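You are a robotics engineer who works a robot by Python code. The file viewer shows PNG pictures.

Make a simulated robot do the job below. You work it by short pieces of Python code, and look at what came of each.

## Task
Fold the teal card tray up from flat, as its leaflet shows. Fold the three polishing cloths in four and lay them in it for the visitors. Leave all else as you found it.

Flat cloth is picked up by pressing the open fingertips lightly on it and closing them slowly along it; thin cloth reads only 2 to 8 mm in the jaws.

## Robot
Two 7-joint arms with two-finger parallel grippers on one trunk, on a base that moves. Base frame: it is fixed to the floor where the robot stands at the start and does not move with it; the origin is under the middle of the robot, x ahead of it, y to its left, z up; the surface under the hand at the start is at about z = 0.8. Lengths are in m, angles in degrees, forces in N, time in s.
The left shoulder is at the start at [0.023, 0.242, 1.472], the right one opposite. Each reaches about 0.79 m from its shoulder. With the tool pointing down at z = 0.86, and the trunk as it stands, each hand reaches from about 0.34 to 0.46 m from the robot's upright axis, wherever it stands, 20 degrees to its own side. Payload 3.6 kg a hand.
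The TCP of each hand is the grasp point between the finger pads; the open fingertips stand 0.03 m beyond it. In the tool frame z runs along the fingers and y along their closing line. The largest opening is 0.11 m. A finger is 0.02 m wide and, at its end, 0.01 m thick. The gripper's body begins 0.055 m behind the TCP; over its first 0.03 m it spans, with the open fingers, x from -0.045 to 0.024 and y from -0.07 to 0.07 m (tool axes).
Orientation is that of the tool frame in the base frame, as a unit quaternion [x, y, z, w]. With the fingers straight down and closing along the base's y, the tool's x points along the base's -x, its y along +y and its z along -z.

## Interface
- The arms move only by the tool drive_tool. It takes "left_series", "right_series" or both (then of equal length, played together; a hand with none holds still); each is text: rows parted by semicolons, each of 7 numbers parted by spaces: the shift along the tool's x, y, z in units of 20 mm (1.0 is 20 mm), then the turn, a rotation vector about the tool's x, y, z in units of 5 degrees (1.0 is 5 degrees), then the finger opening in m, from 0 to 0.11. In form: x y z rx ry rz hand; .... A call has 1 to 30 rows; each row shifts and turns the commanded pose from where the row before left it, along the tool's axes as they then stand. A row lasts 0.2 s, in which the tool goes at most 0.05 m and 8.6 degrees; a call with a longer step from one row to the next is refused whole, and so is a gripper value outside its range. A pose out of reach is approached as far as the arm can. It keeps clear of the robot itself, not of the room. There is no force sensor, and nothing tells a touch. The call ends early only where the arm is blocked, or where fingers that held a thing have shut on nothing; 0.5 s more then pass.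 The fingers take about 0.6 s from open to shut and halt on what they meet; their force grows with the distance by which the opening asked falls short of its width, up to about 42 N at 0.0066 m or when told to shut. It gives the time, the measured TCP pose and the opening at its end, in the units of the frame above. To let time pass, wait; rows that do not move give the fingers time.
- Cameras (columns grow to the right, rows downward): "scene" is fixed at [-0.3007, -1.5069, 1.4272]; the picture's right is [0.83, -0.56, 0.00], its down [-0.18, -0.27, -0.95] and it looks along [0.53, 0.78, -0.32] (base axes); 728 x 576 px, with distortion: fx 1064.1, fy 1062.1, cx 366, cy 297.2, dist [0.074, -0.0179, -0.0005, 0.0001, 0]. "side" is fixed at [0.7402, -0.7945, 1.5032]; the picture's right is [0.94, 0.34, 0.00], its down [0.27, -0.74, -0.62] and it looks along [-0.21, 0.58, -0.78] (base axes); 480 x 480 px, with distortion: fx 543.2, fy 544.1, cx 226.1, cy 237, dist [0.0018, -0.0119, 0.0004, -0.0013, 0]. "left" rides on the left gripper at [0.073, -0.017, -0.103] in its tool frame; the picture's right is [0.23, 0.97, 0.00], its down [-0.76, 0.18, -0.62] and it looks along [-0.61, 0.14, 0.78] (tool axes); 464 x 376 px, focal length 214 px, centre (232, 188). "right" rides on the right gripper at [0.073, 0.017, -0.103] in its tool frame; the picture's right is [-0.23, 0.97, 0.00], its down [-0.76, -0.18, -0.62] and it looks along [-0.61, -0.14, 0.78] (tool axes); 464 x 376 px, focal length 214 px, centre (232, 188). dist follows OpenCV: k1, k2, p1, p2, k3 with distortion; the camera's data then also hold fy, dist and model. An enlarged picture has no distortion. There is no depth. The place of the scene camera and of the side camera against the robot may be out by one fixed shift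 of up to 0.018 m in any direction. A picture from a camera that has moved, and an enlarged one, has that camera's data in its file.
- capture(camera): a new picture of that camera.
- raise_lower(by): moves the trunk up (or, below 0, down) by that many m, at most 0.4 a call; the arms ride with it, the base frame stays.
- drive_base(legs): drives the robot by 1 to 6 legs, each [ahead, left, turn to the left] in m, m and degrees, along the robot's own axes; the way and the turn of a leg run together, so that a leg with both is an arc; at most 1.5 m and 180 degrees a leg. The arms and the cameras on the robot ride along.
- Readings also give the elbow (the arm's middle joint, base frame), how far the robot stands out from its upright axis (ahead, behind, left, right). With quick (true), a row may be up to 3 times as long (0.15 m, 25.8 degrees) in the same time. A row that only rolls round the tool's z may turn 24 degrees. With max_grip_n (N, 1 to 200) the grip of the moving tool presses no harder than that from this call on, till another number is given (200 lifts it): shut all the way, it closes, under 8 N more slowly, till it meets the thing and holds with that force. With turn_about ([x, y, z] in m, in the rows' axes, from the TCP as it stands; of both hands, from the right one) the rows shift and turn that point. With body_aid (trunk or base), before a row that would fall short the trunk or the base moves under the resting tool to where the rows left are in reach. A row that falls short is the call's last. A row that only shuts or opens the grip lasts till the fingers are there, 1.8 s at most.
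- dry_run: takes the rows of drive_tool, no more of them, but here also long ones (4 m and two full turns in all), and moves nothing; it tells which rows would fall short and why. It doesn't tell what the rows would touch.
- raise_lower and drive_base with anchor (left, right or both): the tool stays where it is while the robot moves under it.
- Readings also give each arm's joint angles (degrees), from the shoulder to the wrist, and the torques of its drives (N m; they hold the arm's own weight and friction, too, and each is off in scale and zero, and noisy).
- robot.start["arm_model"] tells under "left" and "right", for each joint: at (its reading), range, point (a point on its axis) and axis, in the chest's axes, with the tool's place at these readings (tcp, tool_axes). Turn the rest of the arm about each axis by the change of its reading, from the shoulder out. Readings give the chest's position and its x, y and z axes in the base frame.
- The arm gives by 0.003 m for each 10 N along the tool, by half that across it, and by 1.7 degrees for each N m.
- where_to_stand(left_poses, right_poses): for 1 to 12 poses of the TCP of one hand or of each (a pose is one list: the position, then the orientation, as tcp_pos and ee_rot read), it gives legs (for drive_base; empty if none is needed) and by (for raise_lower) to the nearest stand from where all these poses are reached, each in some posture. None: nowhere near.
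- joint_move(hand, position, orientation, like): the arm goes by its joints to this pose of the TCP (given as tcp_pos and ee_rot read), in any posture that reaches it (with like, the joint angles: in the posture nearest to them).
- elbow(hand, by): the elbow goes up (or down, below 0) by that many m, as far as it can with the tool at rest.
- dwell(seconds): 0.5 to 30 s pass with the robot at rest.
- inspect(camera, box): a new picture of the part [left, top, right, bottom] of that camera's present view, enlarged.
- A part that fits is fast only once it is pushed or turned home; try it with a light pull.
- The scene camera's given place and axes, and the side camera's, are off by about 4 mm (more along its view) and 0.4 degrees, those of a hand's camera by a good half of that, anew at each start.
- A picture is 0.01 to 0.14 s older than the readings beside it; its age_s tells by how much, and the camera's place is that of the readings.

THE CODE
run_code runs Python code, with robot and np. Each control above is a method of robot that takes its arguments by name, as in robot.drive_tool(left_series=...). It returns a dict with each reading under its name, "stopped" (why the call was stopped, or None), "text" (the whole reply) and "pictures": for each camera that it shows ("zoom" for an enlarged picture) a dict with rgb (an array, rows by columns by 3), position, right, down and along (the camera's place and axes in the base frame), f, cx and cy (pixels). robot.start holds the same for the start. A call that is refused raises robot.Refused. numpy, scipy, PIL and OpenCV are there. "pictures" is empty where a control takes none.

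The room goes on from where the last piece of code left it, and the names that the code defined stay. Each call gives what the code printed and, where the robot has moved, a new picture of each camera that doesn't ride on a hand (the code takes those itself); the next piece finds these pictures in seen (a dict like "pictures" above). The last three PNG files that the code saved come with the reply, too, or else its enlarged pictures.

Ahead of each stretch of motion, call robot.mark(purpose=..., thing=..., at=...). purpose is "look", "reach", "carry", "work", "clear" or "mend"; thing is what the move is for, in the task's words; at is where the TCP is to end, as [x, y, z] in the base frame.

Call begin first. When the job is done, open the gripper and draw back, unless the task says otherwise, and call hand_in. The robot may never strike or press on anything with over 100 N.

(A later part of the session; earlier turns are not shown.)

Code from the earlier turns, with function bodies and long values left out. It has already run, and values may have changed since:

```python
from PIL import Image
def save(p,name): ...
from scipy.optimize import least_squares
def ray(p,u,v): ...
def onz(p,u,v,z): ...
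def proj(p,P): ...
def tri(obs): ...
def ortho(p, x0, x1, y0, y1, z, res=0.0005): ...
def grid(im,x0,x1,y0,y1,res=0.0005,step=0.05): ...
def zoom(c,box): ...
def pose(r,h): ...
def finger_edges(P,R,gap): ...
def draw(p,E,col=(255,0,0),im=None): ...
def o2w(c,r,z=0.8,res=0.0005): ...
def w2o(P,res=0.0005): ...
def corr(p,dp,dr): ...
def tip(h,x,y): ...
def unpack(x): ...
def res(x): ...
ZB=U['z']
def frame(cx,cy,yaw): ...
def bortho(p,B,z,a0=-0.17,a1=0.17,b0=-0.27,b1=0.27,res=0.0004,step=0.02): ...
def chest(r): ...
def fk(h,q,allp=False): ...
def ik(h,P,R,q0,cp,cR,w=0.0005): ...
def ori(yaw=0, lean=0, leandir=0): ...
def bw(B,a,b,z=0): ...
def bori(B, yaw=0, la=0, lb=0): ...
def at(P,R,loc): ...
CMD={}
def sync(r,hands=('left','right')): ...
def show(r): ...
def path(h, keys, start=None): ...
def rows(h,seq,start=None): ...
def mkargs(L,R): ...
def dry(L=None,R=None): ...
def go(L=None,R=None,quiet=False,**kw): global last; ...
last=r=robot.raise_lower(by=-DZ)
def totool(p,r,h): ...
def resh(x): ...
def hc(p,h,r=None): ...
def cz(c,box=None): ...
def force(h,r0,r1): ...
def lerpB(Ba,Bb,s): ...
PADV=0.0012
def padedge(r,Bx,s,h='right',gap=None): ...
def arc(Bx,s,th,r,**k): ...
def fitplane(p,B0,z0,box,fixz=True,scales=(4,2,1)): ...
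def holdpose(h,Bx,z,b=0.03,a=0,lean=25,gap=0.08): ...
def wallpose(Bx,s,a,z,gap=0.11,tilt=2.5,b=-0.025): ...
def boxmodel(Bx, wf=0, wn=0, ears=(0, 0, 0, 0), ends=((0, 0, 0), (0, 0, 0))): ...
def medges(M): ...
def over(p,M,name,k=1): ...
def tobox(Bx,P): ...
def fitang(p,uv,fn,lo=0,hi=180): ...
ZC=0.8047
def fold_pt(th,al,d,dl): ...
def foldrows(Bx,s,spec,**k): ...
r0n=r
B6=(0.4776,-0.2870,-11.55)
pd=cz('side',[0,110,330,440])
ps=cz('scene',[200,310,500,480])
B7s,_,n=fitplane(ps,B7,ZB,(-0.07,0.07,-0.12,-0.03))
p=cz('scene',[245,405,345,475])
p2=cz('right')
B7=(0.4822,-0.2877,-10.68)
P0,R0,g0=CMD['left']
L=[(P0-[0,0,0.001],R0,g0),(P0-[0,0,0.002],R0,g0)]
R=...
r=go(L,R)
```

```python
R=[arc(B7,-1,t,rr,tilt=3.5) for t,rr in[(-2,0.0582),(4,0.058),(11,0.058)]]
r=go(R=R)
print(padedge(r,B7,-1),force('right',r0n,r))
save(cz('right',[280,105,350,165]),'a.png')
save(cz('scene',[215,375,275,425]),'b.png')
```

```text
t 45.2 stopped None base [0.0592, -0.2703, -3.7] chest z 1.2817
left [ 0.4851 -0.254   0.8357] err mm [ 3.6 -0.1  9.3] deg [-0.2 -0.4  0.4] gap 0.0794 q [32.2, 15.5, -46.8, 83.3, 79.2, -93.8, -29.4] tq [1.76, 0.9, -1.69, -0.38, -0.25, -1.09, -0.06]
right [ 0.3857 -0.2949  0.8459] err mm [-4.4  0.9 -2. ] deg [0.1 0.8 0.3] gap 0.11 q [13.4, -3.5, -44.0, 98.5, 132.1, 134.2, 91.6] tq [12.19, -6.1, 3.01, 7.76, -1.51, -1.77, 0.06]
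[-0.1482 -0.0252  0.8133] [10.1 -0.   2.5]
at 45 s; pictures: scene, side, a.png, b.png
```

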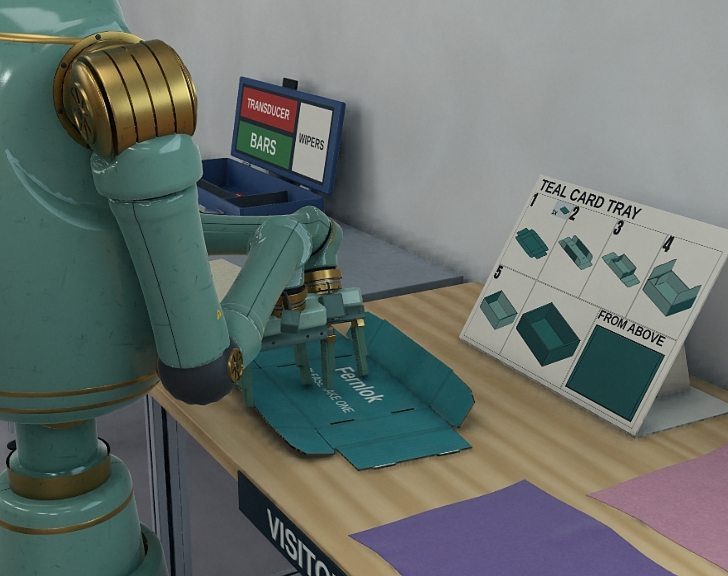

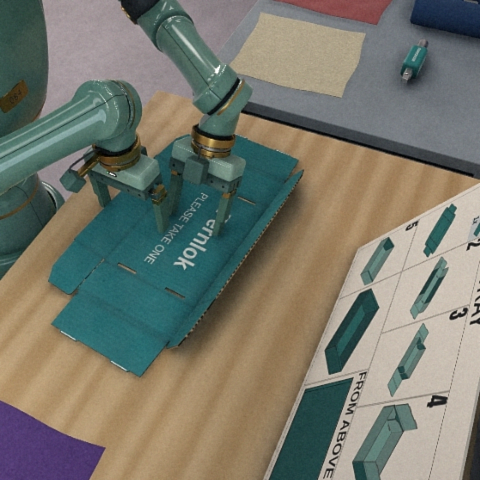

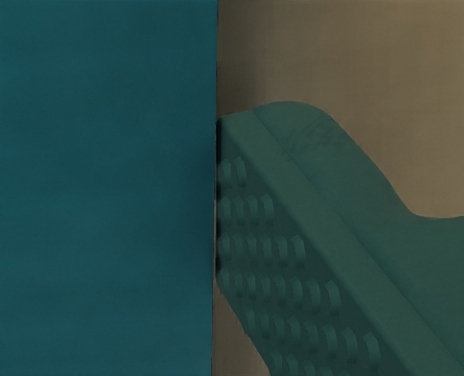

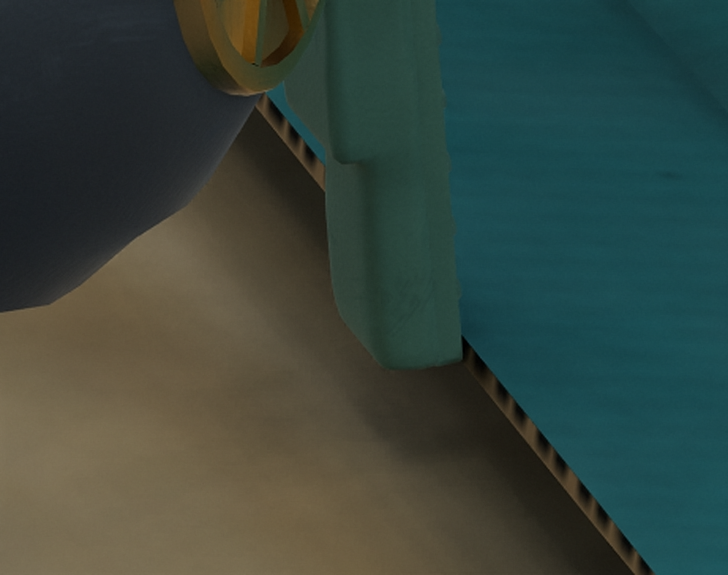

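```python
R=[arc(B7,-1,t,rr,tilt=3.5) for t,rr in[(17,0.0576),(22,0.0573)]]
r=go(R=R)
print(padedge(r,B7,-1),force('right',r0n,r))
save(cz('right',[280,105,350,165]),'a.png')
save(cz('scene',[220,368,280,418]),'b.png')
```

```text
t 46.1 stopped None base [0.0591, -0.2703, -3.7] chest z 1.2817
left [ 0.4853 -0.2541  0.8357] err mm [ 3.8 -0.2  9.3] deg [-0.3 -0.4  0.5] gap 0.0794 q [32.2, 15.5, -46.8, 83.3, 79.1, -93.7, -29.4] tq [1.77, 0.84, -2.05, -0.17, -0.11, -1.19, -0.05]
right [ 0.3889 -0.2955  0.8561] err mm [-5.   1.  -2.2] deg [0.1 1.1 0.4] gap 0.11 q [15.0, -3.1, -44.6, 99.4, 131.3, 137.6, 90.1] tq [13.23, -5.61, 3.34, 8.03, -1.68, -1.84, 0.12]
[-0.1451 -0.0254  0.8237] [10.2 -1.2  4.6]
at 46 s; pictures: scene, side, a.png, b.png
```

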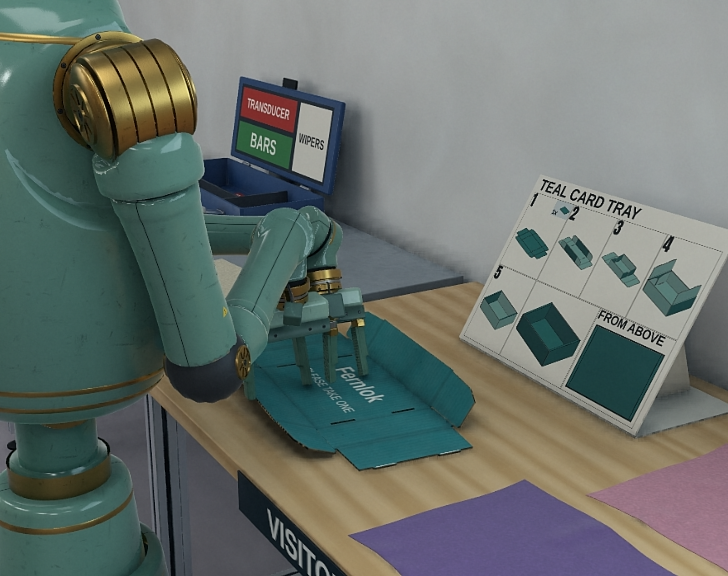

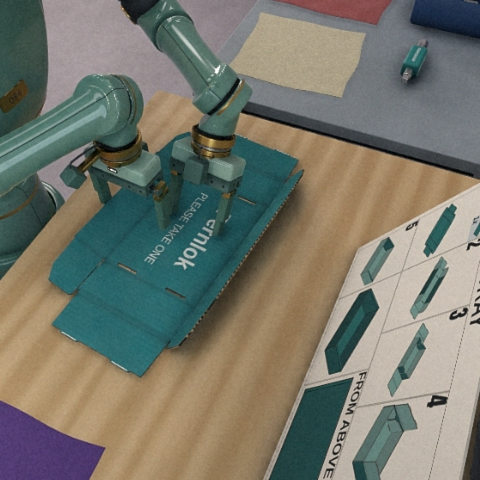

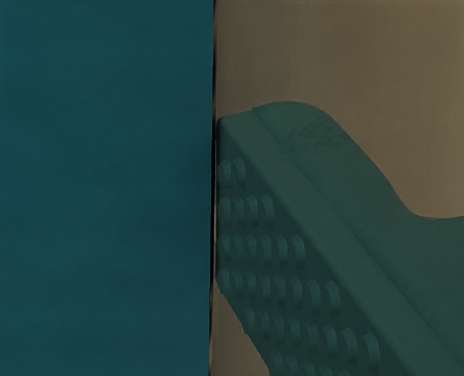

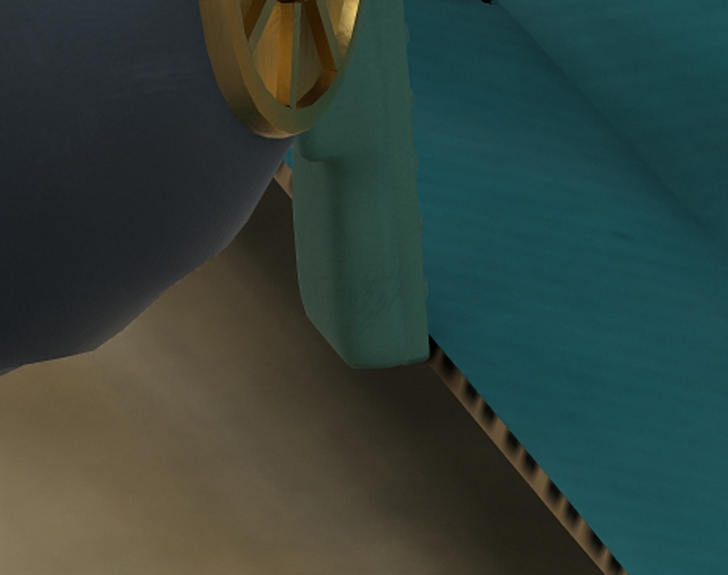

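```python
R=[arc(B7,-1,t,rr,tilt=3.7) for t,rr in[(27,0.056),(34,0.0552),(42,0.055)]]
r=go(R=R)
print(padedge(r,B7,-1),force('right',r0n,r))
save(cz('right',[280,105,350,165]),'a.png')
save(cz('scene',[220,340,320,440]),'b.png')
```

```text
t 47.1 stopped None base [0.0591, -0.2703, -3.7] chest z 1.2818
left [ 0.4853 -0.2541  0.8357] err mm [ 3.8 -0.2  9.3] deg [-0.2 -0.4  0.6] gap 0.0794 q [32.2, 15.5, -46.8, 83.1, 79.1, -93.7, -29.4] tq [1.31, 0.48, -2.17, 0.14, 0.02, -1.31, -0.04]
right [ 0.3998 -0.2971  0.8745] err mm [-6.   1.6  0.6] deg [0.2 1.6 0.5] gap 0.1102 q [18.8, -2.5, -45.0, 99.8, 130.9, 143.3, 87.3] tq [13.46, -4.31, 4.19, 5.36, -2.28, -2.73, 0.19]
[-0.1344 -0.025   0.8425] [16.3  0.3 -4.7]
at 47 s; pictures: scene, side, a.png, b.png
```

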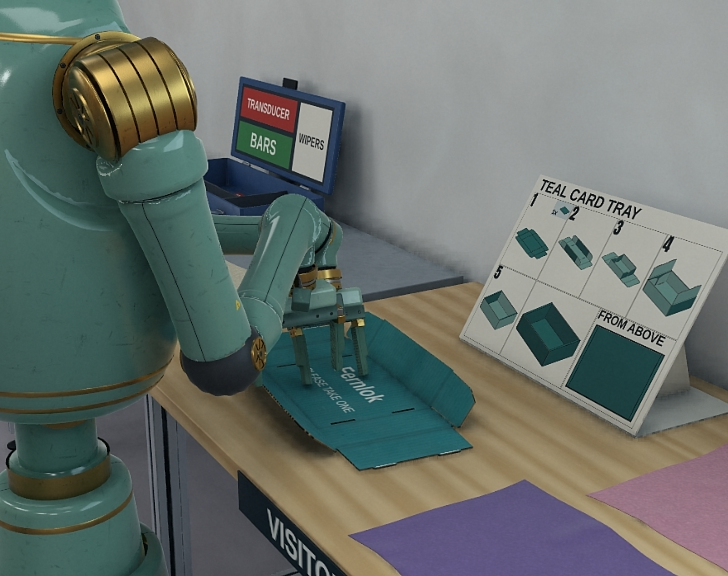

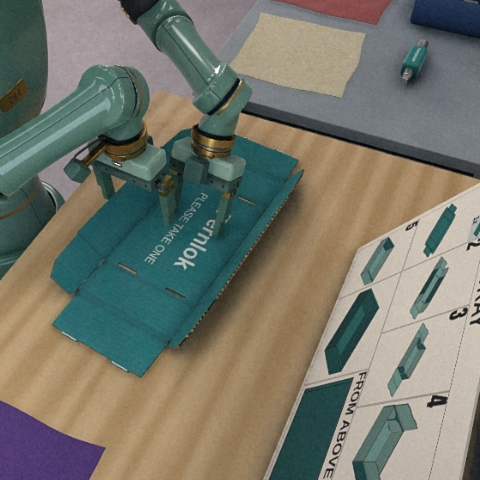

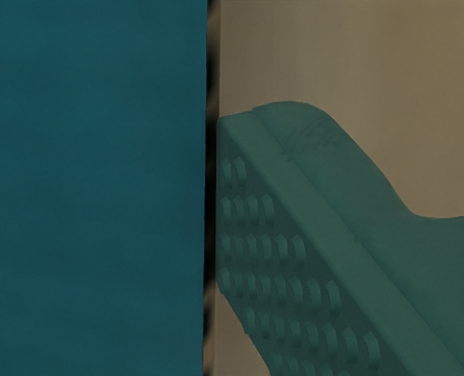

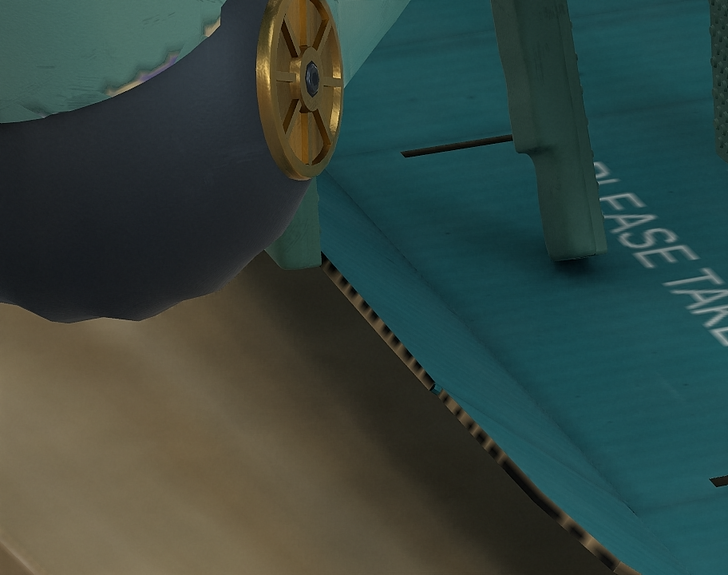

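```python
R=[arc(B7,-1,t,rr,tilt=tl) for t,rr,tl in[(52,0.056,5),(63,0.0565,7),(74,0.055,8),(85,0.053,8)]]
r=go(R=R)
print(padedge(r,B7,-1),force('right',r0n,r))
save(cz('right',[260,90,380,190]),'a.png')
save(cz('side',[20,110,220,310]),'b.png')
```

```text
t 48.2 stopped None base [0.0592, -0.2704, -3.7] chest z 1.2823
left [ 0.4854 -0.2542  0.8357] err mm [ 3.9 -0.3  9.3] deg [-0.2 -0.4  0.6] gap 0.0794 q [32.2, 15.5, -46.8, 83.1, 79.0, -93.6, -29.5] tq [1.18, 0.63, -2.19, 0.16, 0.08, -1.19, -0.03]
right [ 0.4362 -0.3042  0.9002] err mm [-2.6  0.8  6.4] deg [0.3 1.9 0.4] gap 0.11 q [24.1, -2.3, -44.3, 99.0, 131.0, 144.1, 86.3] tq [7.63, -2.4, 1.28, 1.93, -1.0, -1.53, 0.27]
[-0.0948 -0.0251  0.8644] [ 11.8   2.4 -15.8]
at 48 s; pictures: scene, side, a.png, b.png
```

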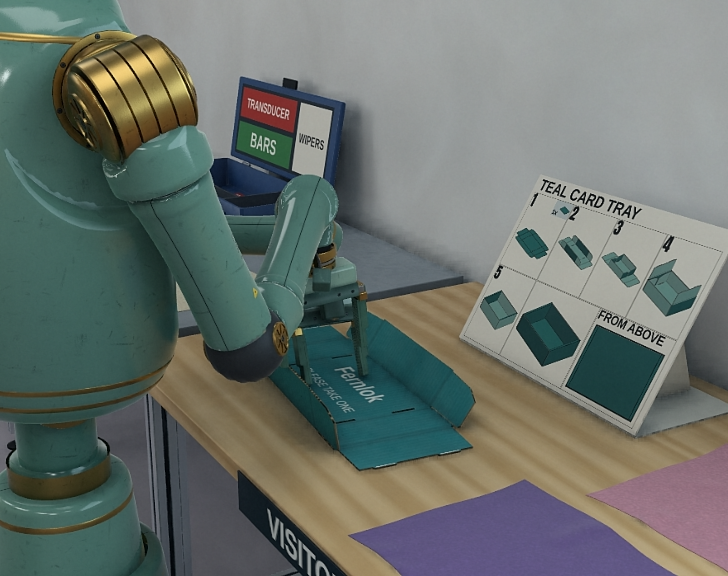

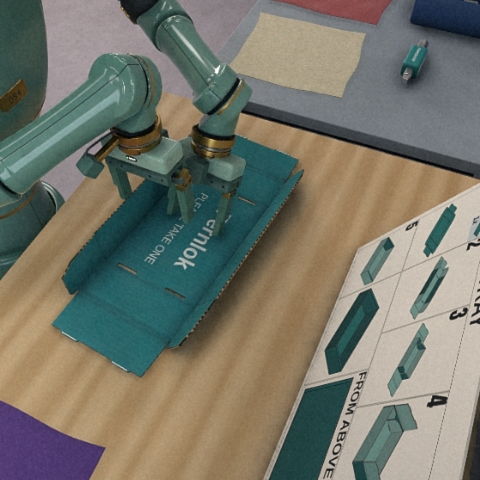

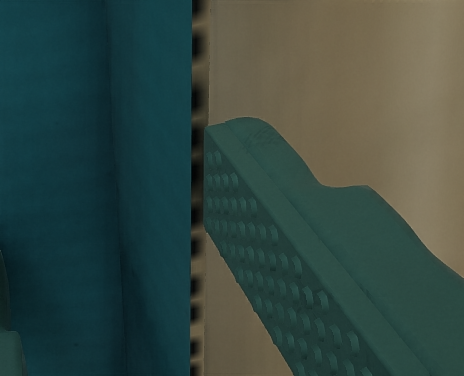

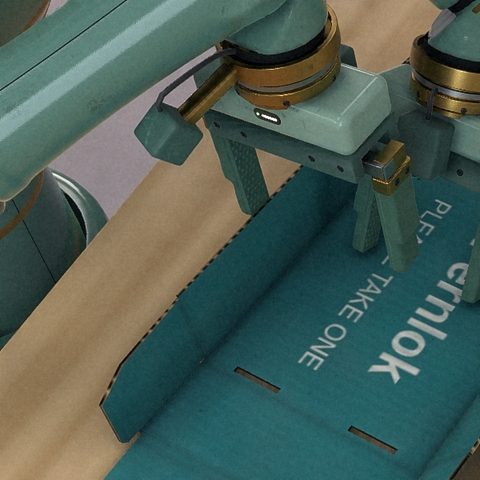

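```python
R=[arc(B7,-1,t,rr,tilt=tl) for t,rr,tl in[(94,0.0545,7),(103,0.056,6),(110,0.0565,5)]]
robot.mark(purpose='work',thing='near long wall of the tray',at=list(R[-1][0]))
r=go(R=R)
print(padedge(r,B7,-1),force('right',r0n,r))
save(cz('right',[260,90,380,190]),'a.png')
save(cz('side',[20,110,220,310]),'b.png')
```

```text
t 49.2 stopped None base [0.0592, -0.2703, -3.7] chest z 1.2822
left [ 0.4854 -0.2541  0.8357] err mm [ 3.9 -0.2  9.3] deg [-0.2 -0.3  0.4] gap 0.0794 q [32.2, 15.5, -46.8, 83.3, 79.1, -93.7, -29.4] tq [1.76, 0.67, -1.82, -0.36, -0.25, -1.04, -0.1]
right [ 0.4645 -0.3092  0.8961] err mm [0.3 0.5 4.7] deg [0.1 1.2 0.4] gap 0.1099 q [27.1, -4.6, -40.0, 91.9, 133.9, 141.3, 83.9] tq [6.55, -5.03, 0.26, 3.69, -0.15, -0.31, 0.32]
[-0.0674 -0.0249  0.8624] [ 4.2  2.5 -8.1]
at 49 s; pictures: scene, side, a.png, b.png
```

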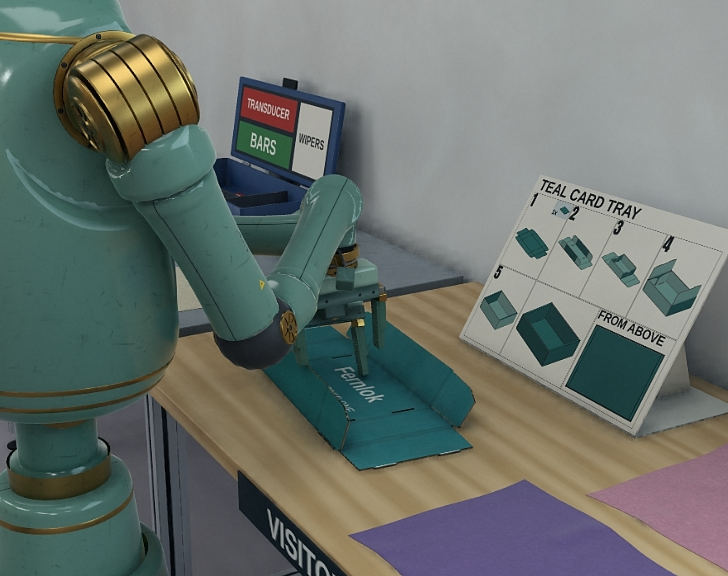

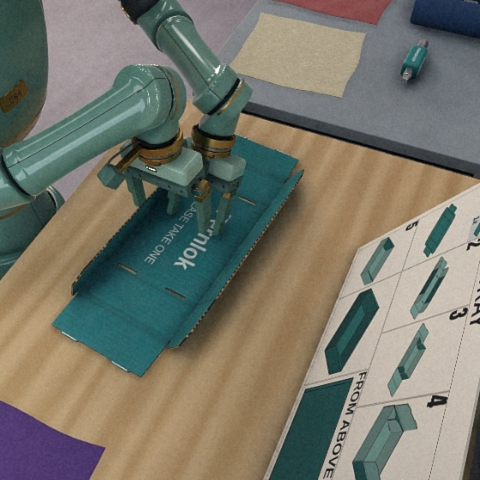

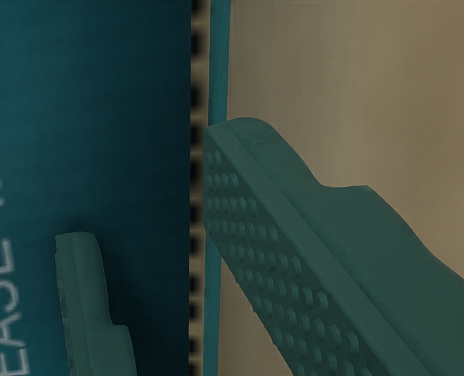

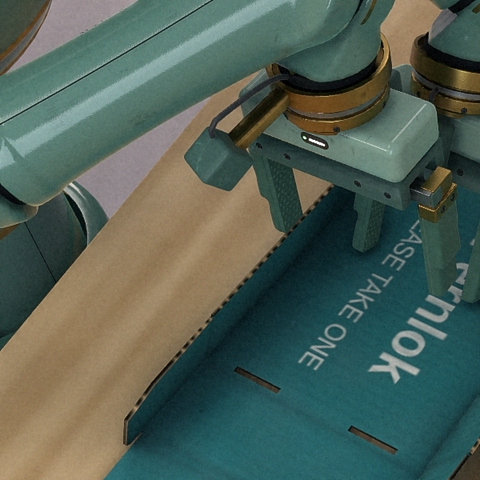

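```python
P0,R0,g0=CMD['left']
L=[(P0+[0.002,0,0.004],R0,0.08),(P0+[0.0038,0,0.008],R0,0.08),(P0+[0.005,0,0.013],R0,0.072)]
L+=path('left',[(3,)+holdpose('left',B7,0.809,b=0.05,a=0.015,gap=0.04),(1,)+holdpose('left',B7,0.804,b=0.05,a=0.015,gap=0.04),(2,)+holdpose('left',B7,0.799,b=0.05,a=0.015,gap=0.04)],start=L[-1])
R=[arc(B7,-1,112,0.0555,tilt=5),arc(B7,-1,114,0.055,tilt=5)]
R+=[R[-1]]*3+[arc(B7,-1,t,0.055,tilt=5) for t in(117,123,131,140)]
dry(L,R)
robot.mark(purpose='work',thing='near long wall of the tray',at=list(R[-1][0]))
r=go(L,R)
print(padedge(r,B7,-1),force('right',r0n,r))
save(cz('right',[200,60,400,220]),'a.png')
save(cz('side',[20,110,270,360]),'b.png')
```

```text
every row is in reach
t 51.3 stopped None base [0.0592, -0.2703, -3.7] chest z 1.2822
left [ 0.5078 -0.238   0.8359] err mm [ 0.9 -0.2  5.5] deg [-0.2 -0.3 -0.2] gap 0.0402 q [34.4, 16.0, -45.5, 79.1, 81.2, -93.4, -33.1] tq [8.32, 0.92, 2.09, 1.29, -0.63, -0.41, 0.05]
right [ 0.4894 -0.3145  0.8806] err mm [ 2.8 -0.5  7. ] deg [0.2 0.6 0.3] gap 0.109 q [27.9, -7.0, -35.9, 85.0, 136.8, 132.6, 85.5] tq [2.01, -4.33, -1.57, 1.8, 0.92, 0.97, 0.15]
[-0.0412 -0.0252  0.8464] [ -2.4   3.  -12.6]
at 52 s; pictures: scene, side, a.png, b.png
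```

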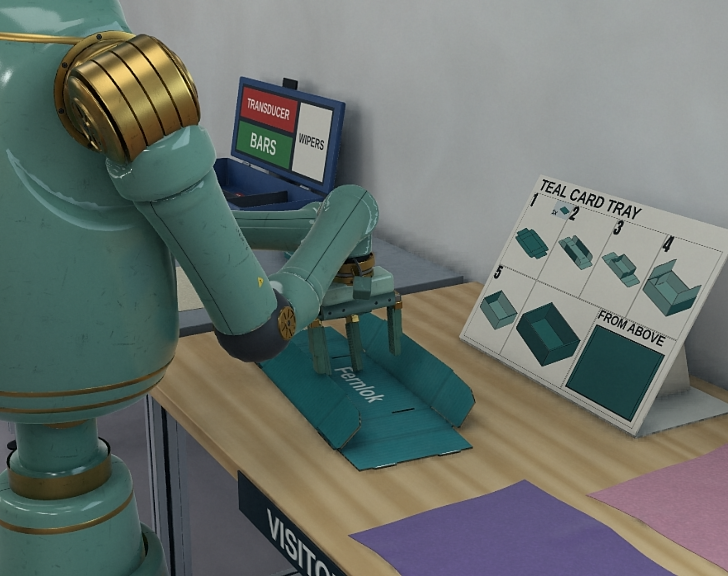

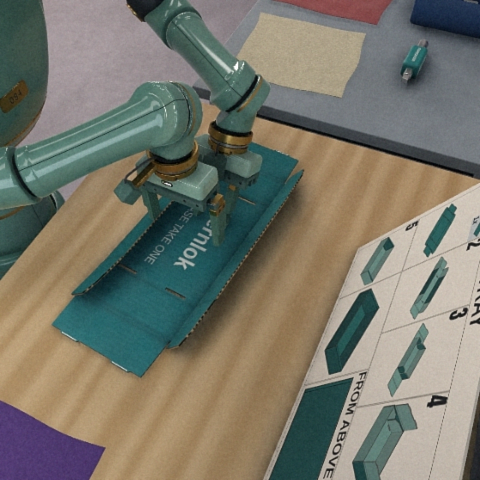

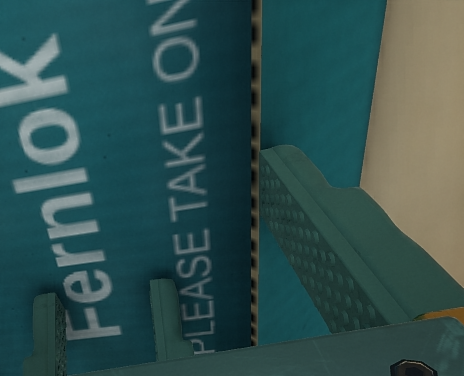

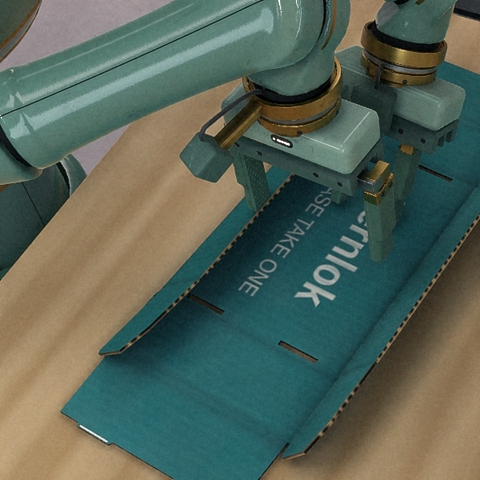

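```python
R=[wallpose(B7,-1,a,z,tilt=6) for a,z in[(0.038,0.830),(0.033,0.822),(0.031,0.8175),(0.031,0.8175)]]
robot.mark(purpose='work',thing='near long wall of the tray',at=list(R[-1][0]))
r=go(R=R)
print(padedge(r,B7,-1),force('right',r0n,r))
p=cz('scene',[260,330,460,480]);over(p,boxmodel(B7,55,163),'a.png')
```

```text
t 52.9 stopped None base [0.0592, -0.2703, -3.7] chest z 1.2819
left [ 0.5077 -0.238   0.8359] err mm [ 0.8 -0.2  5.5] deg [-0.1 -0.4 -0.2] gap 0.0402 q [34.4, 16.0, -45.5, 79.1, 81.2, -93.4, -33.1] tq [7.48, 1.35, 2.07, 1.87, -0.6, -0.41, 0.12]
right [ 0.5016 -0.3167  0.8632] err mm [ 2.7 -0.4 10. ] deg [0.3 1.7 0.4] gap 0.1092 q [27.9, -9.1, -32.5, 79.5, 138.2, 125.9, 86.3] tq [1.57, -4.78, -1.27, 0.33, 0.57, 0.71, 0.23]
[-0.0289 -0.0253  0.8291] [ -0.3   3.2 -16.2]
at 53 s; pictures: scene, side, a.png
```

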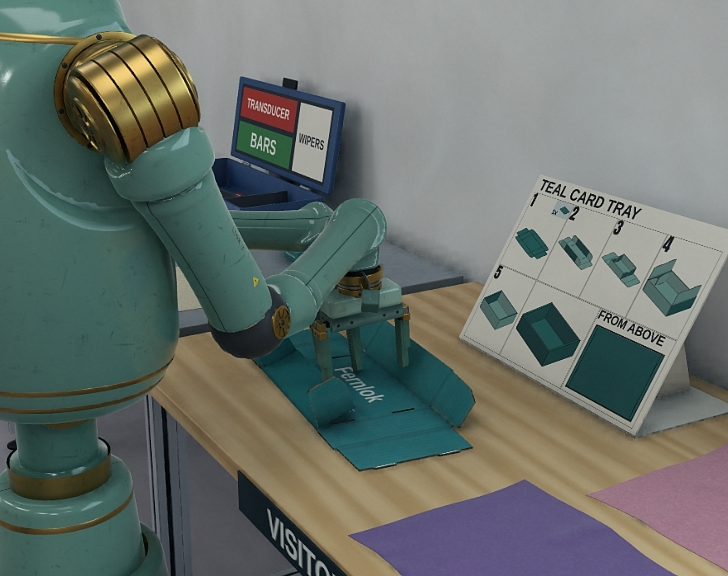

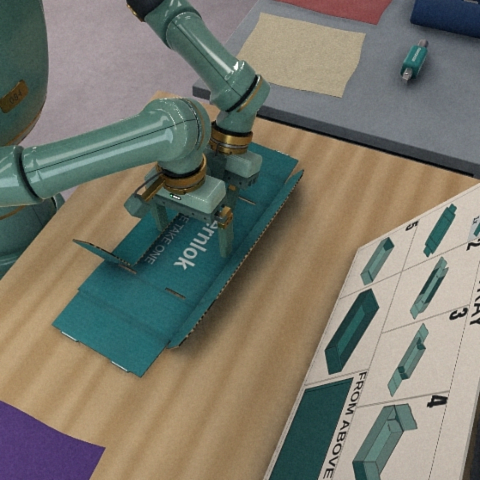

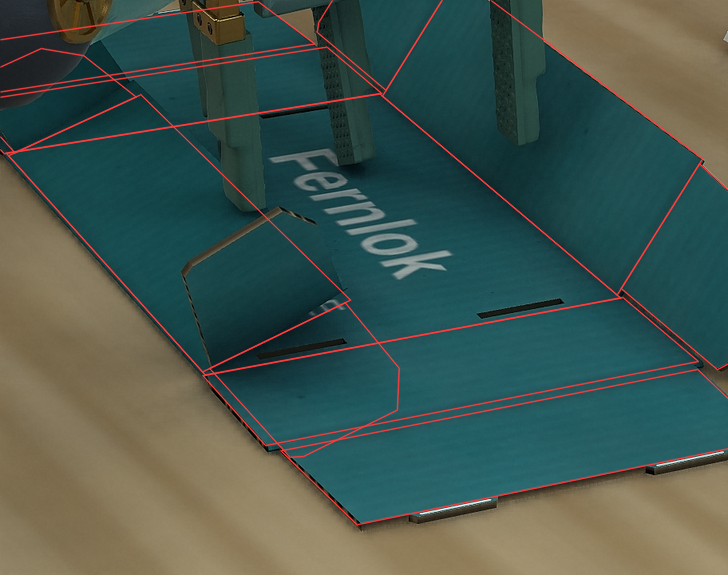

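```python
R=[wallpose(B7,-1,a,z,tilt=6) for a,z in[(0.034,0.828),(0.042,0.840),(0.054,0.851),(0.068,0.857),(0.084,0.858),(0.098,0.857),(0.11,0.855),(0.117,0.856)]]
robot.mark(purpose='clear',thing='near long wall of the tray',at=list(R[-1][0]))
r=go(R=R)
print(padedge(r,B7,-1),force('right',r0n,r))
p=cz('scene',[260,330,460,480]);over(p,boxmodel(B7,55,80),'a.png')
pd=cz('side',[20,110,320,410]);over(pd,boxmodel(B7,55,80),'b.png',2)
```

```text
t 55.4 stopped None base [0.0592, -0.2703, -3.7] chest z 1.2816
left [ 0.5078 -0.238   0.8359] err mm [ 0.9 -0.2  5.5] deg [-0.2 -0.3 -0.2] gap 0.0402 q [34.4, 16.0, -45.4, 79.3, 81.4, -93.5, -32.9] tq [8.21, 1.47, 2.23, 1.53, -0.79, -0.35, 0.07]
right [ 0.414  -0.3006  0.892 ] err mm [-0.4 -0.2  0.3] deg [-0.1 -0.2 -0.1] gap 0.11 q [21.1, -1.3, -46.6, 102.3, 129.2, 144.6, 88.3] tq [9.15, -6.04, 1.66, 5.79, -0.06, 0.03, 0.01]
[-0.1173 -0.0253  0.8561] [1.3 0.8 1.1]
at 55 s; pictures: scene, side, a.png, b.png
```

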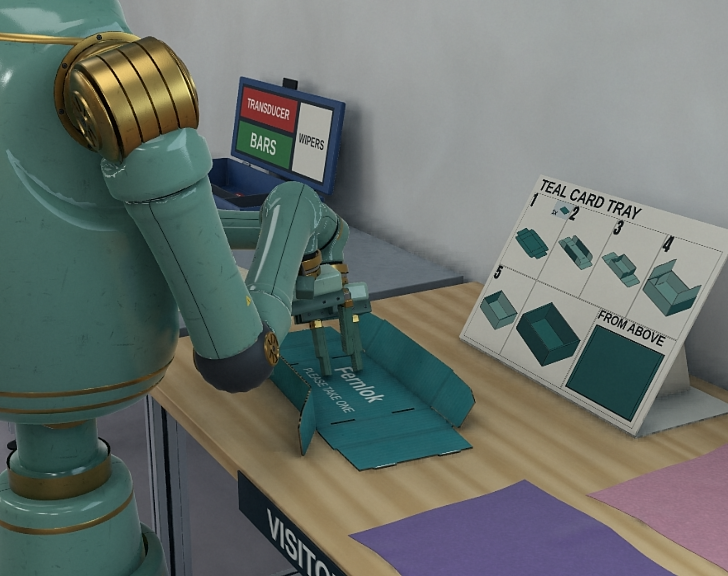

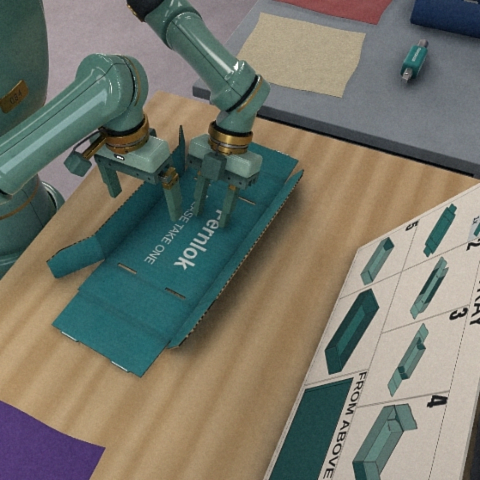

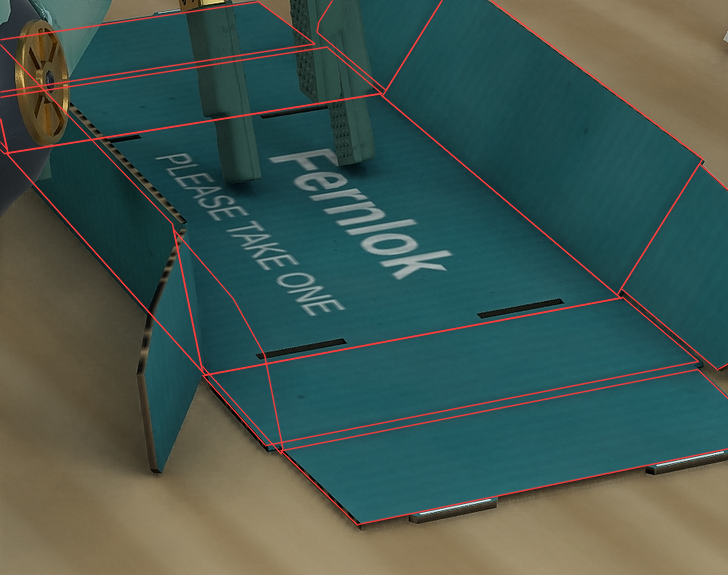

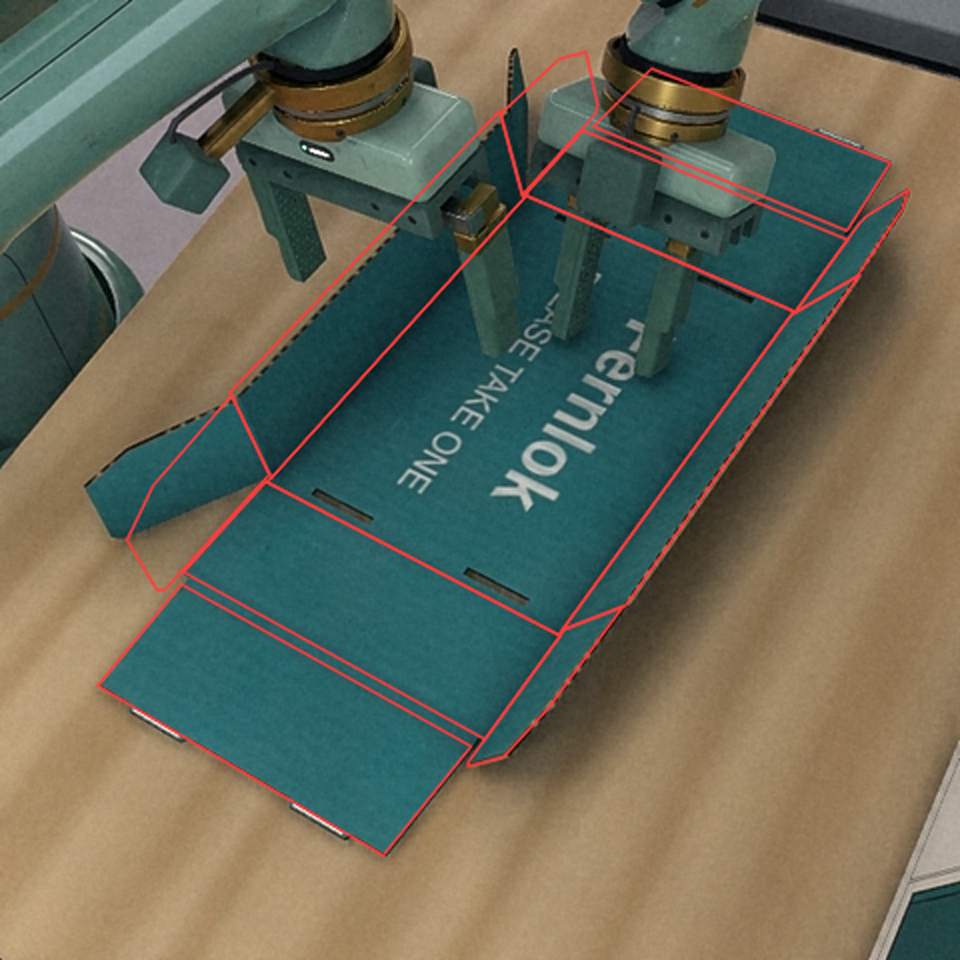

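```python
def fit2(obs,fn,x0):
    s=least_squares(lambda x:np.concatenate([proj(p,fn(x,i))[0]-np.array(uv) for p,uv,i in obs]),x0);return s.x.round(1),s.fun.round(1)
f=lambda x,i:boxmodel(B7,55,x[0],(0,0,x[1],x[2]))[i[0]][i[1]]
print(fit2([(p,(186,222),('near',2)),(p,(147,375),('nearR',3)),(pd,(87/2,486/2),('nearR',3)),(pd,(517/2,50/2),('nearL',3))],f,[84,-30,-30]))
print(fitplane(cz('side',[0,110,330,440]),B7,ZB,(-0.07,0.07,-0.26,-0.1)))
print(last['text'])
```

```text
(array([ 83.9, -31.4, -31.2]), array([-3.3, -1.9, -0.3, -3.6, -2.9,  2.1, -0.2, -2.2]))
((0.4824, -0.2872, -10.47), 0.8049, 0.912)
t: 55.4
left_tcp_pos: [0.5078, -0.238, 0.8359]
left_ee_rot: [0.753, 0.621, -0.166, 0.141]
left_finger_gap: 0.0402
left_joint angles: [34.4, 16.0, -45.4, 79.3, 81.4, -93.5, -32.9]
left_joint torques: [8.21, 1.47, 2.23, 1.53, -0.79, -0.35, 0.07]
left_elbow: [0.298, 0.0229, 1.026]
right_tcp_pos: [0.414, -0.3006, 0.892]
right_ee_rot: [-0.637, 0.769, -0.042, 0.034]
right_finger_gap: 0.11
right_joint angles: [21.1, -1.3, -46.6, 102.3, 129.2, 144.6, 88.3]
right_joint torques: [9.15, -6.04, 1.66, 5.79, -0.06, 0.03, 0.01]
right_elbow: [0.2041, -0.493, 0.988]
right joints allow a turn about the tool's z of: [20.0, -290.0]
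trunk travel left (down, up): [-0.395, 0.368]
robot x, y, heading: [0.0592, -0.2703, -3.7]
stands out: [0.51, 0.3, 0.39, 0.31]
chest position: [0.0875, -0.2721, 1.2816]
chest axes: [[0.9952, -0.0625, -0.0753], [0.0627, 0.998, 0.0], [0.0752, -0.0047, 0.9972]]
at 55 s; pictures: 185_zoom.png
```

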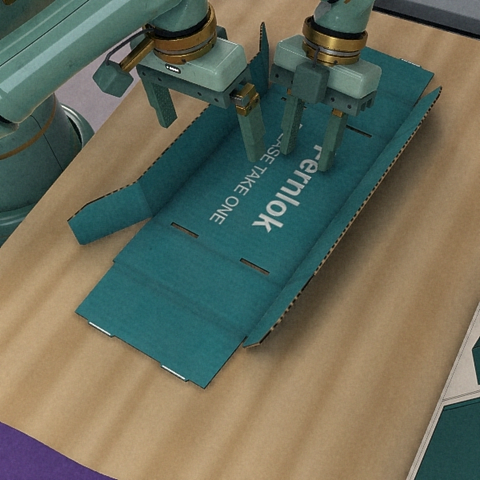

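```python
B8=(0.4827,-0.2876,-10.5)
def strad(Bx,gap,z,a_in=0.019,b=0.05,la=-0.8,h='left'):
    s=1 if h=='left' else -1
    R=bori(Bx,-90*s,la,25*s)
    # reference: pad edge of the floor (near) finger
    return at(bw(Bx,a_in,b*s,z),R,[0.01,-s*(gap/2+PADV),0.03]),R,gap
print(tobox(B8,strad(B8,0.11,0.8045)[0]))
def earpose(Bx,h,s,k,th,r=0.055,z=0.007,off=0.0,lean=0.001,yaw=None):
    t=np.radians(th);d=np.array([-s*np.sin(t),k*np.cos(t)]);no=np.array([s*np.cos(t),k*np.sin(t)])
    hh=0.0112*abs(np.cos(t))+0.01*abs(np.sin(t))
    c=np.array([s*(0.0865+lean),k*0.1145])+r*d+(0.003+hh+off)*no
    R=bori(Bx,(90 if h=='right' else -90) if yaw is None else yaw)
    return at(bw(Bx,c[0],c[1],ZC+z),R,[0,0,0.03]),R,0.0
P0,R0,g0=CMD['left']
L=path('left',[(2,P0+[0,0,0.022],R0,0.045),(3,)+strad(B8,0.085,0.868,a_in=0.006),(2,)+strad(B8,0.11,0.866),(4,)+strad(B8,0.11,0.809),(2,)+strad(B8,0.11,0.7995)])
P1,R1,_=CMD['right']
e0=earpose(B8,'right',-1,-1,-31,off=0.016,lean=0.006)
R=path('right',[(2,P1+[-0.004,-0.004,0.016],R1,0.10),(4,e0[0]+[0.012,0.035,0.066],e0[1],0.0),(4,e0[0]+[0,0,0.012],e0[1],0.0),(2,)+e0])
for (P,Rr,g),(Pl,Rl,gl) in zip(R,L): print(tobox(B8,P+Rr.apply([0,-g/2-.011,.03])),tobox(B8,P+Rr.apply([0,g/2+.011,.03])),'  L',tobox(B8,Pl+Rl.apply([0.01,gl/2+.001,.03])),tobox(B8,Pl+Rl.apply([0.01,gl/2+.011,.03]))[0])
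dry(L,R)
```

```text
[0.0748 0.0539 0.0326]
[ 0.0006 -0.0266  0.0752] [-0.1257 -0.0262  0.0619]   L [0.0369 0.0497 0.0051] 0.04693344230384903
[-0.0042 -0.0298  0.0803] [-0.1255 -0.0295  0.0675]   L [0.0382 0.0497 0.017 ] 0.048183436135351386
[-0.0302 -0.0419  0.0776] [-0.1269 -0.0416  0.07  ]   L [0.0513 0.0499 0.0352] 0.06125946075229856
[-0.0684 -0.0646  0.0756] [-0.1403 -0.0645  0.0719]   L [0.072  0.0502 0.0554] 0.08201904067553915
[-0.1069 -0.0895  0.0743] [-0.1538 -0.0894  0.0731]   L [0.0932 0.0505 0.0651] 0.10319052533370446
[-0.1333 -0.1077  0.0737] [-0.1553 -0.1077  0.0737]   L [0.1152 0.0506 0.0647] 0.1252262934509387
[-0.136  -0.1201  0.0668] [-0.158  -0.1201  0.0668]   L [0.1312 0.0507 0.0634] 0.141188088433937
[-0.1376 -0.132   0.0507] [-0.1596 -0.132   0.0507]   L [0.1312 0.0507 0.0549] 0.141188088433937
[-0.1385 -0.1408  0.0326] [-0.1605 -0.1408  0.0326]   L [0.1312 0.0507 0.0375] 0.141188088433937
[-0.1388 -0.1443  0.0197] [-0.1608 -0.1443  0.0197]   L [0.1312 0.0507 0.0188] 0.141188088433937
[-0.1388 -0.1443  0.0126] [-0.1608 -0.1443  0.0126]   L [0.1312 0.0507 0.0064] 0.141188088433937
[-0.1388 -0.1443  0.0077] [-0.1608 -0.1443  0.0077]   L [0.1312 0.0507 0.0004] 0.141188088433937
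every row is in reach
at 55 s; pictures: scene, side
```

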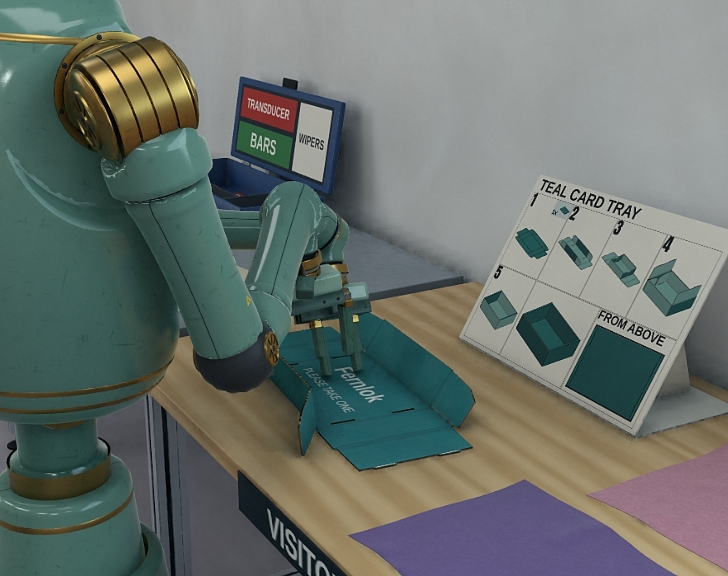

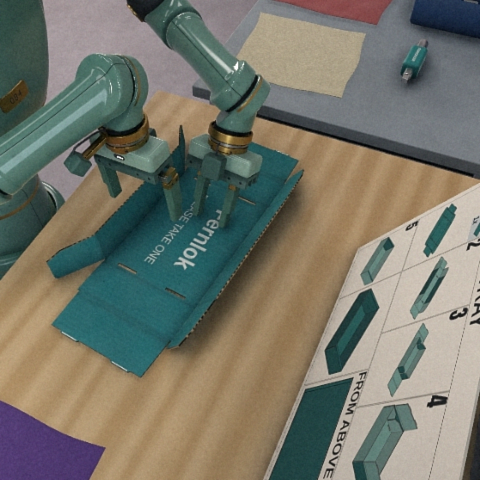

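```python
L+=[strad(B8,g,0.7995) for g in(0.104,0.097,0.09,0.083,0.079,0.075,0.075)]
robot.mark(purpose='work',thing='far long wall of the tray',at=list(L[-1][0]))
r=go(L,R)
pd=cz('side',[20,110,320,410]);B9,_,n=fitplane(pd,B8,ZB,(-0.07,0.07,-0.26,-0.1));print(B9,n)
over(pd,boxmodel(B9,84,84,(0,0,-31,-31)),'b.png',2)
p=cz('scene',[260,290,480,480]);over(p,boxmodel(B9,84,84,(0,0,-31,-31)),'a.png')
```

```text
t 59.6 stopped None base [0.0592, -0.2703, -3.7] chest z 1.282
left [ 0.552  -0.2456  0.8358] err mm [ 3.2 -0.5  4.4] deg [0.2 0.5 0.2] gap 0.0748 q [40.7, 10.6, -44.0, 65.5, 81.2, -92.0, -39.0] tq [7.04, 0.63, 1.0, 1.89, -0.25, -0.74, 0.01]
right [ 0.3097 -0.4026  0.8414] err mm [ 0.5 -0.4 -0.3] deg [-0.2 -0.1 -0.1] gap 0.0 q [0.2, 15.6, -39.2, 120.5, 138.0, 136.7, 89.1] tq [4.18, -0.95, 1.24, 6.05, -0.08, 0.07, 0.08]
(0.4804, -0.2881, -9.85) 0.921
at 60 s; pictures: scene, side, b.png, a.png
```

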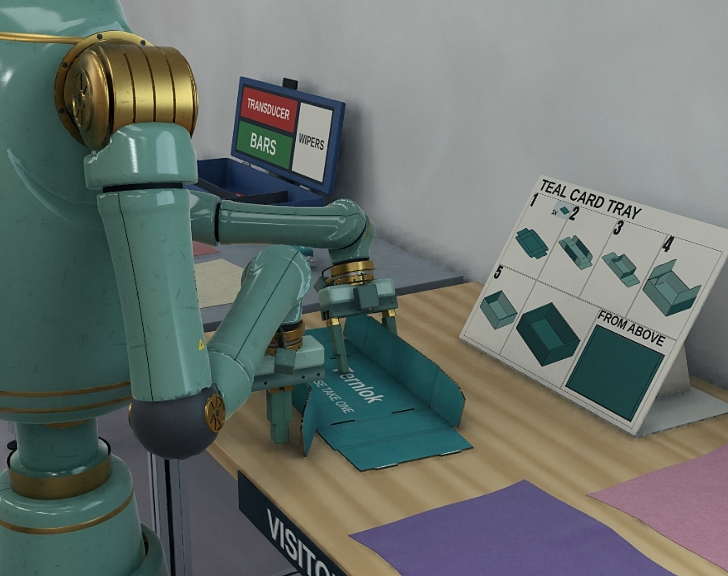

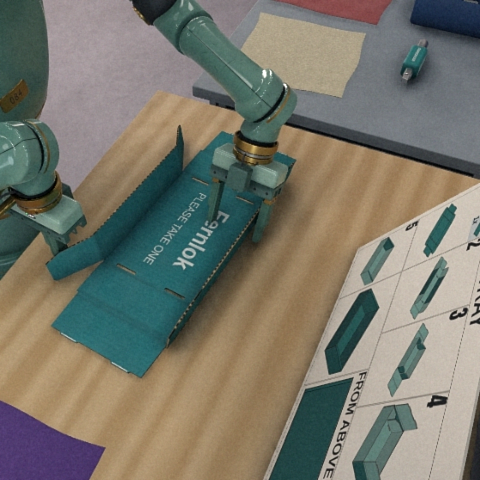

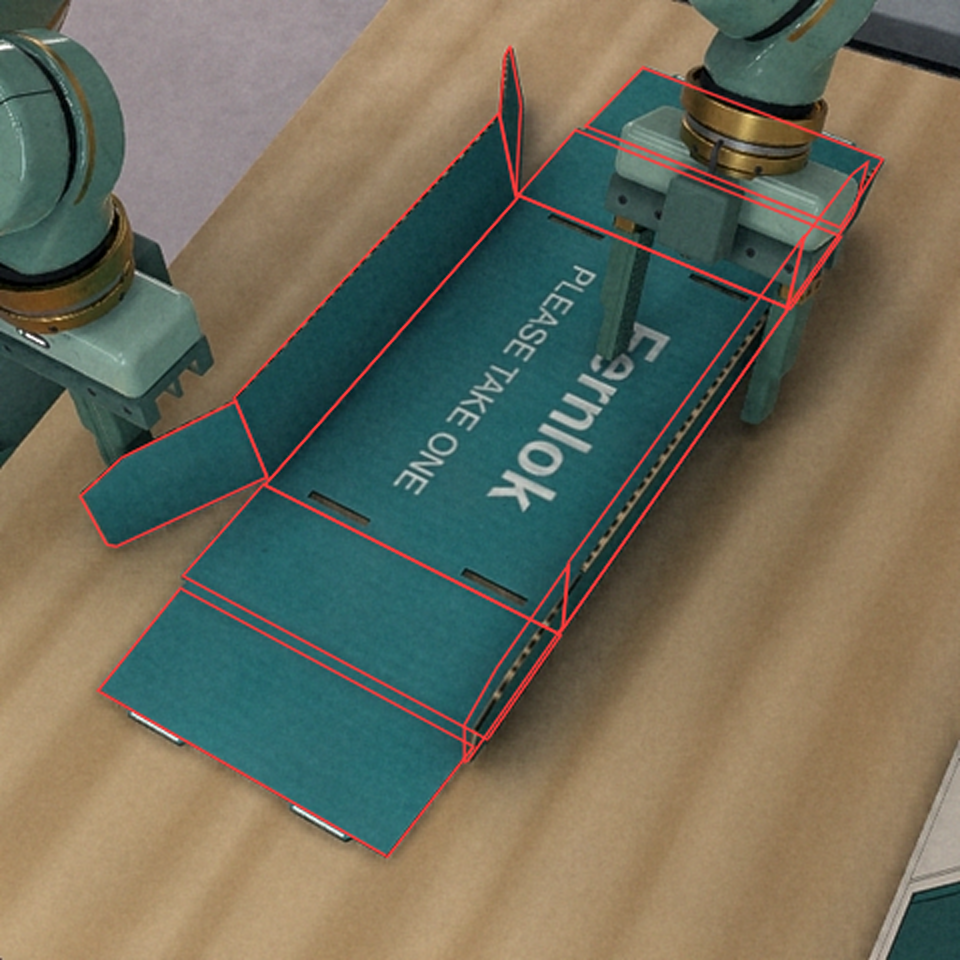

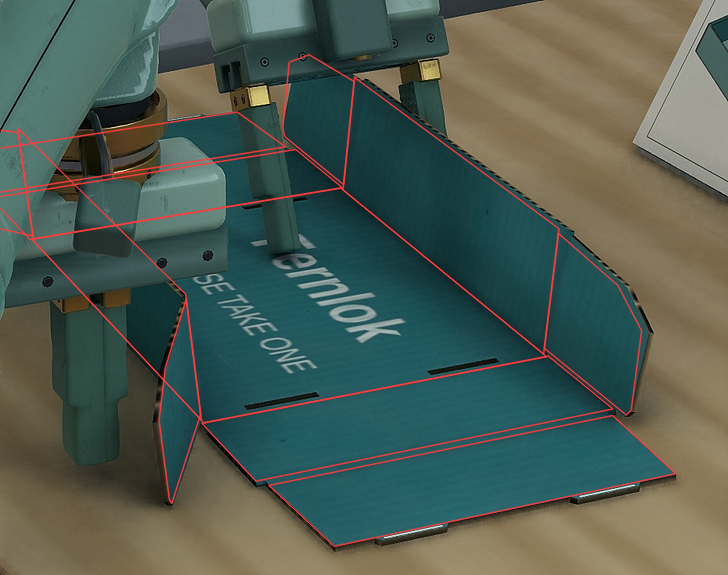

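```python
B9=(0.4807,-0.2885,-9.88)
L=[strad(B8,0.071,0.799)]*2
R=[earpose(B9,'right',-1,-1,t,lean=l) for t,l in[(-31,0.006),(-18,0.004),(-2,0.002),(16,0.001),(35,0.001),(55,0.001),(75,0.001),(95,0.001),(114,0.001),(132,0.001),(148,0.001),(160,0.001),(166,0.001)]]
robot.mark(purpose='work',thing='near right ear of the tray',at=list(R[-1][0]))
r=go(L,R)
pd=cz('side',[20,110,320,410]);over(pd,boxmodel(B9,84,84,(0,0,-31,163)),'b.png',2)
p=cz('scene',[260,290,480,480]);over(p,boxmodel(B9,84,84,(0,0,-31,163)),'a.png')
save(cz('right'),'c.png')
```

```text
t 62.7 stopped None base [0.0592, -0.2703, -3.7] chest z 1.2818
left [ 0.5499 -0.245   0.8355] err mm [ 3.  -0.3  4.6] deg [-0.2  0.4  0.1] gap 0.0707 q [40.2, 10.9, -43.9, 66.3, 81.4, -92.0, -39.0] tq [7.43, 0.32, 1.25, 2.45, -0.28, -0.51, 0.03]
right [ 0.4125 -0.3422  0.8412] err mm [ 0.5  0.4 -0.5] deg [-0.2  0.   0.2] gap 0.0 q [16.0, 0.5, -37.8, 97.2, 137.4, 134.9, 85.1] tq [8.85, -4.37, 0.74, 6.46, -0.01, 0.22, 0.05]
at 63 s; pictures: scene, side, b.png, a.png, c.png
```

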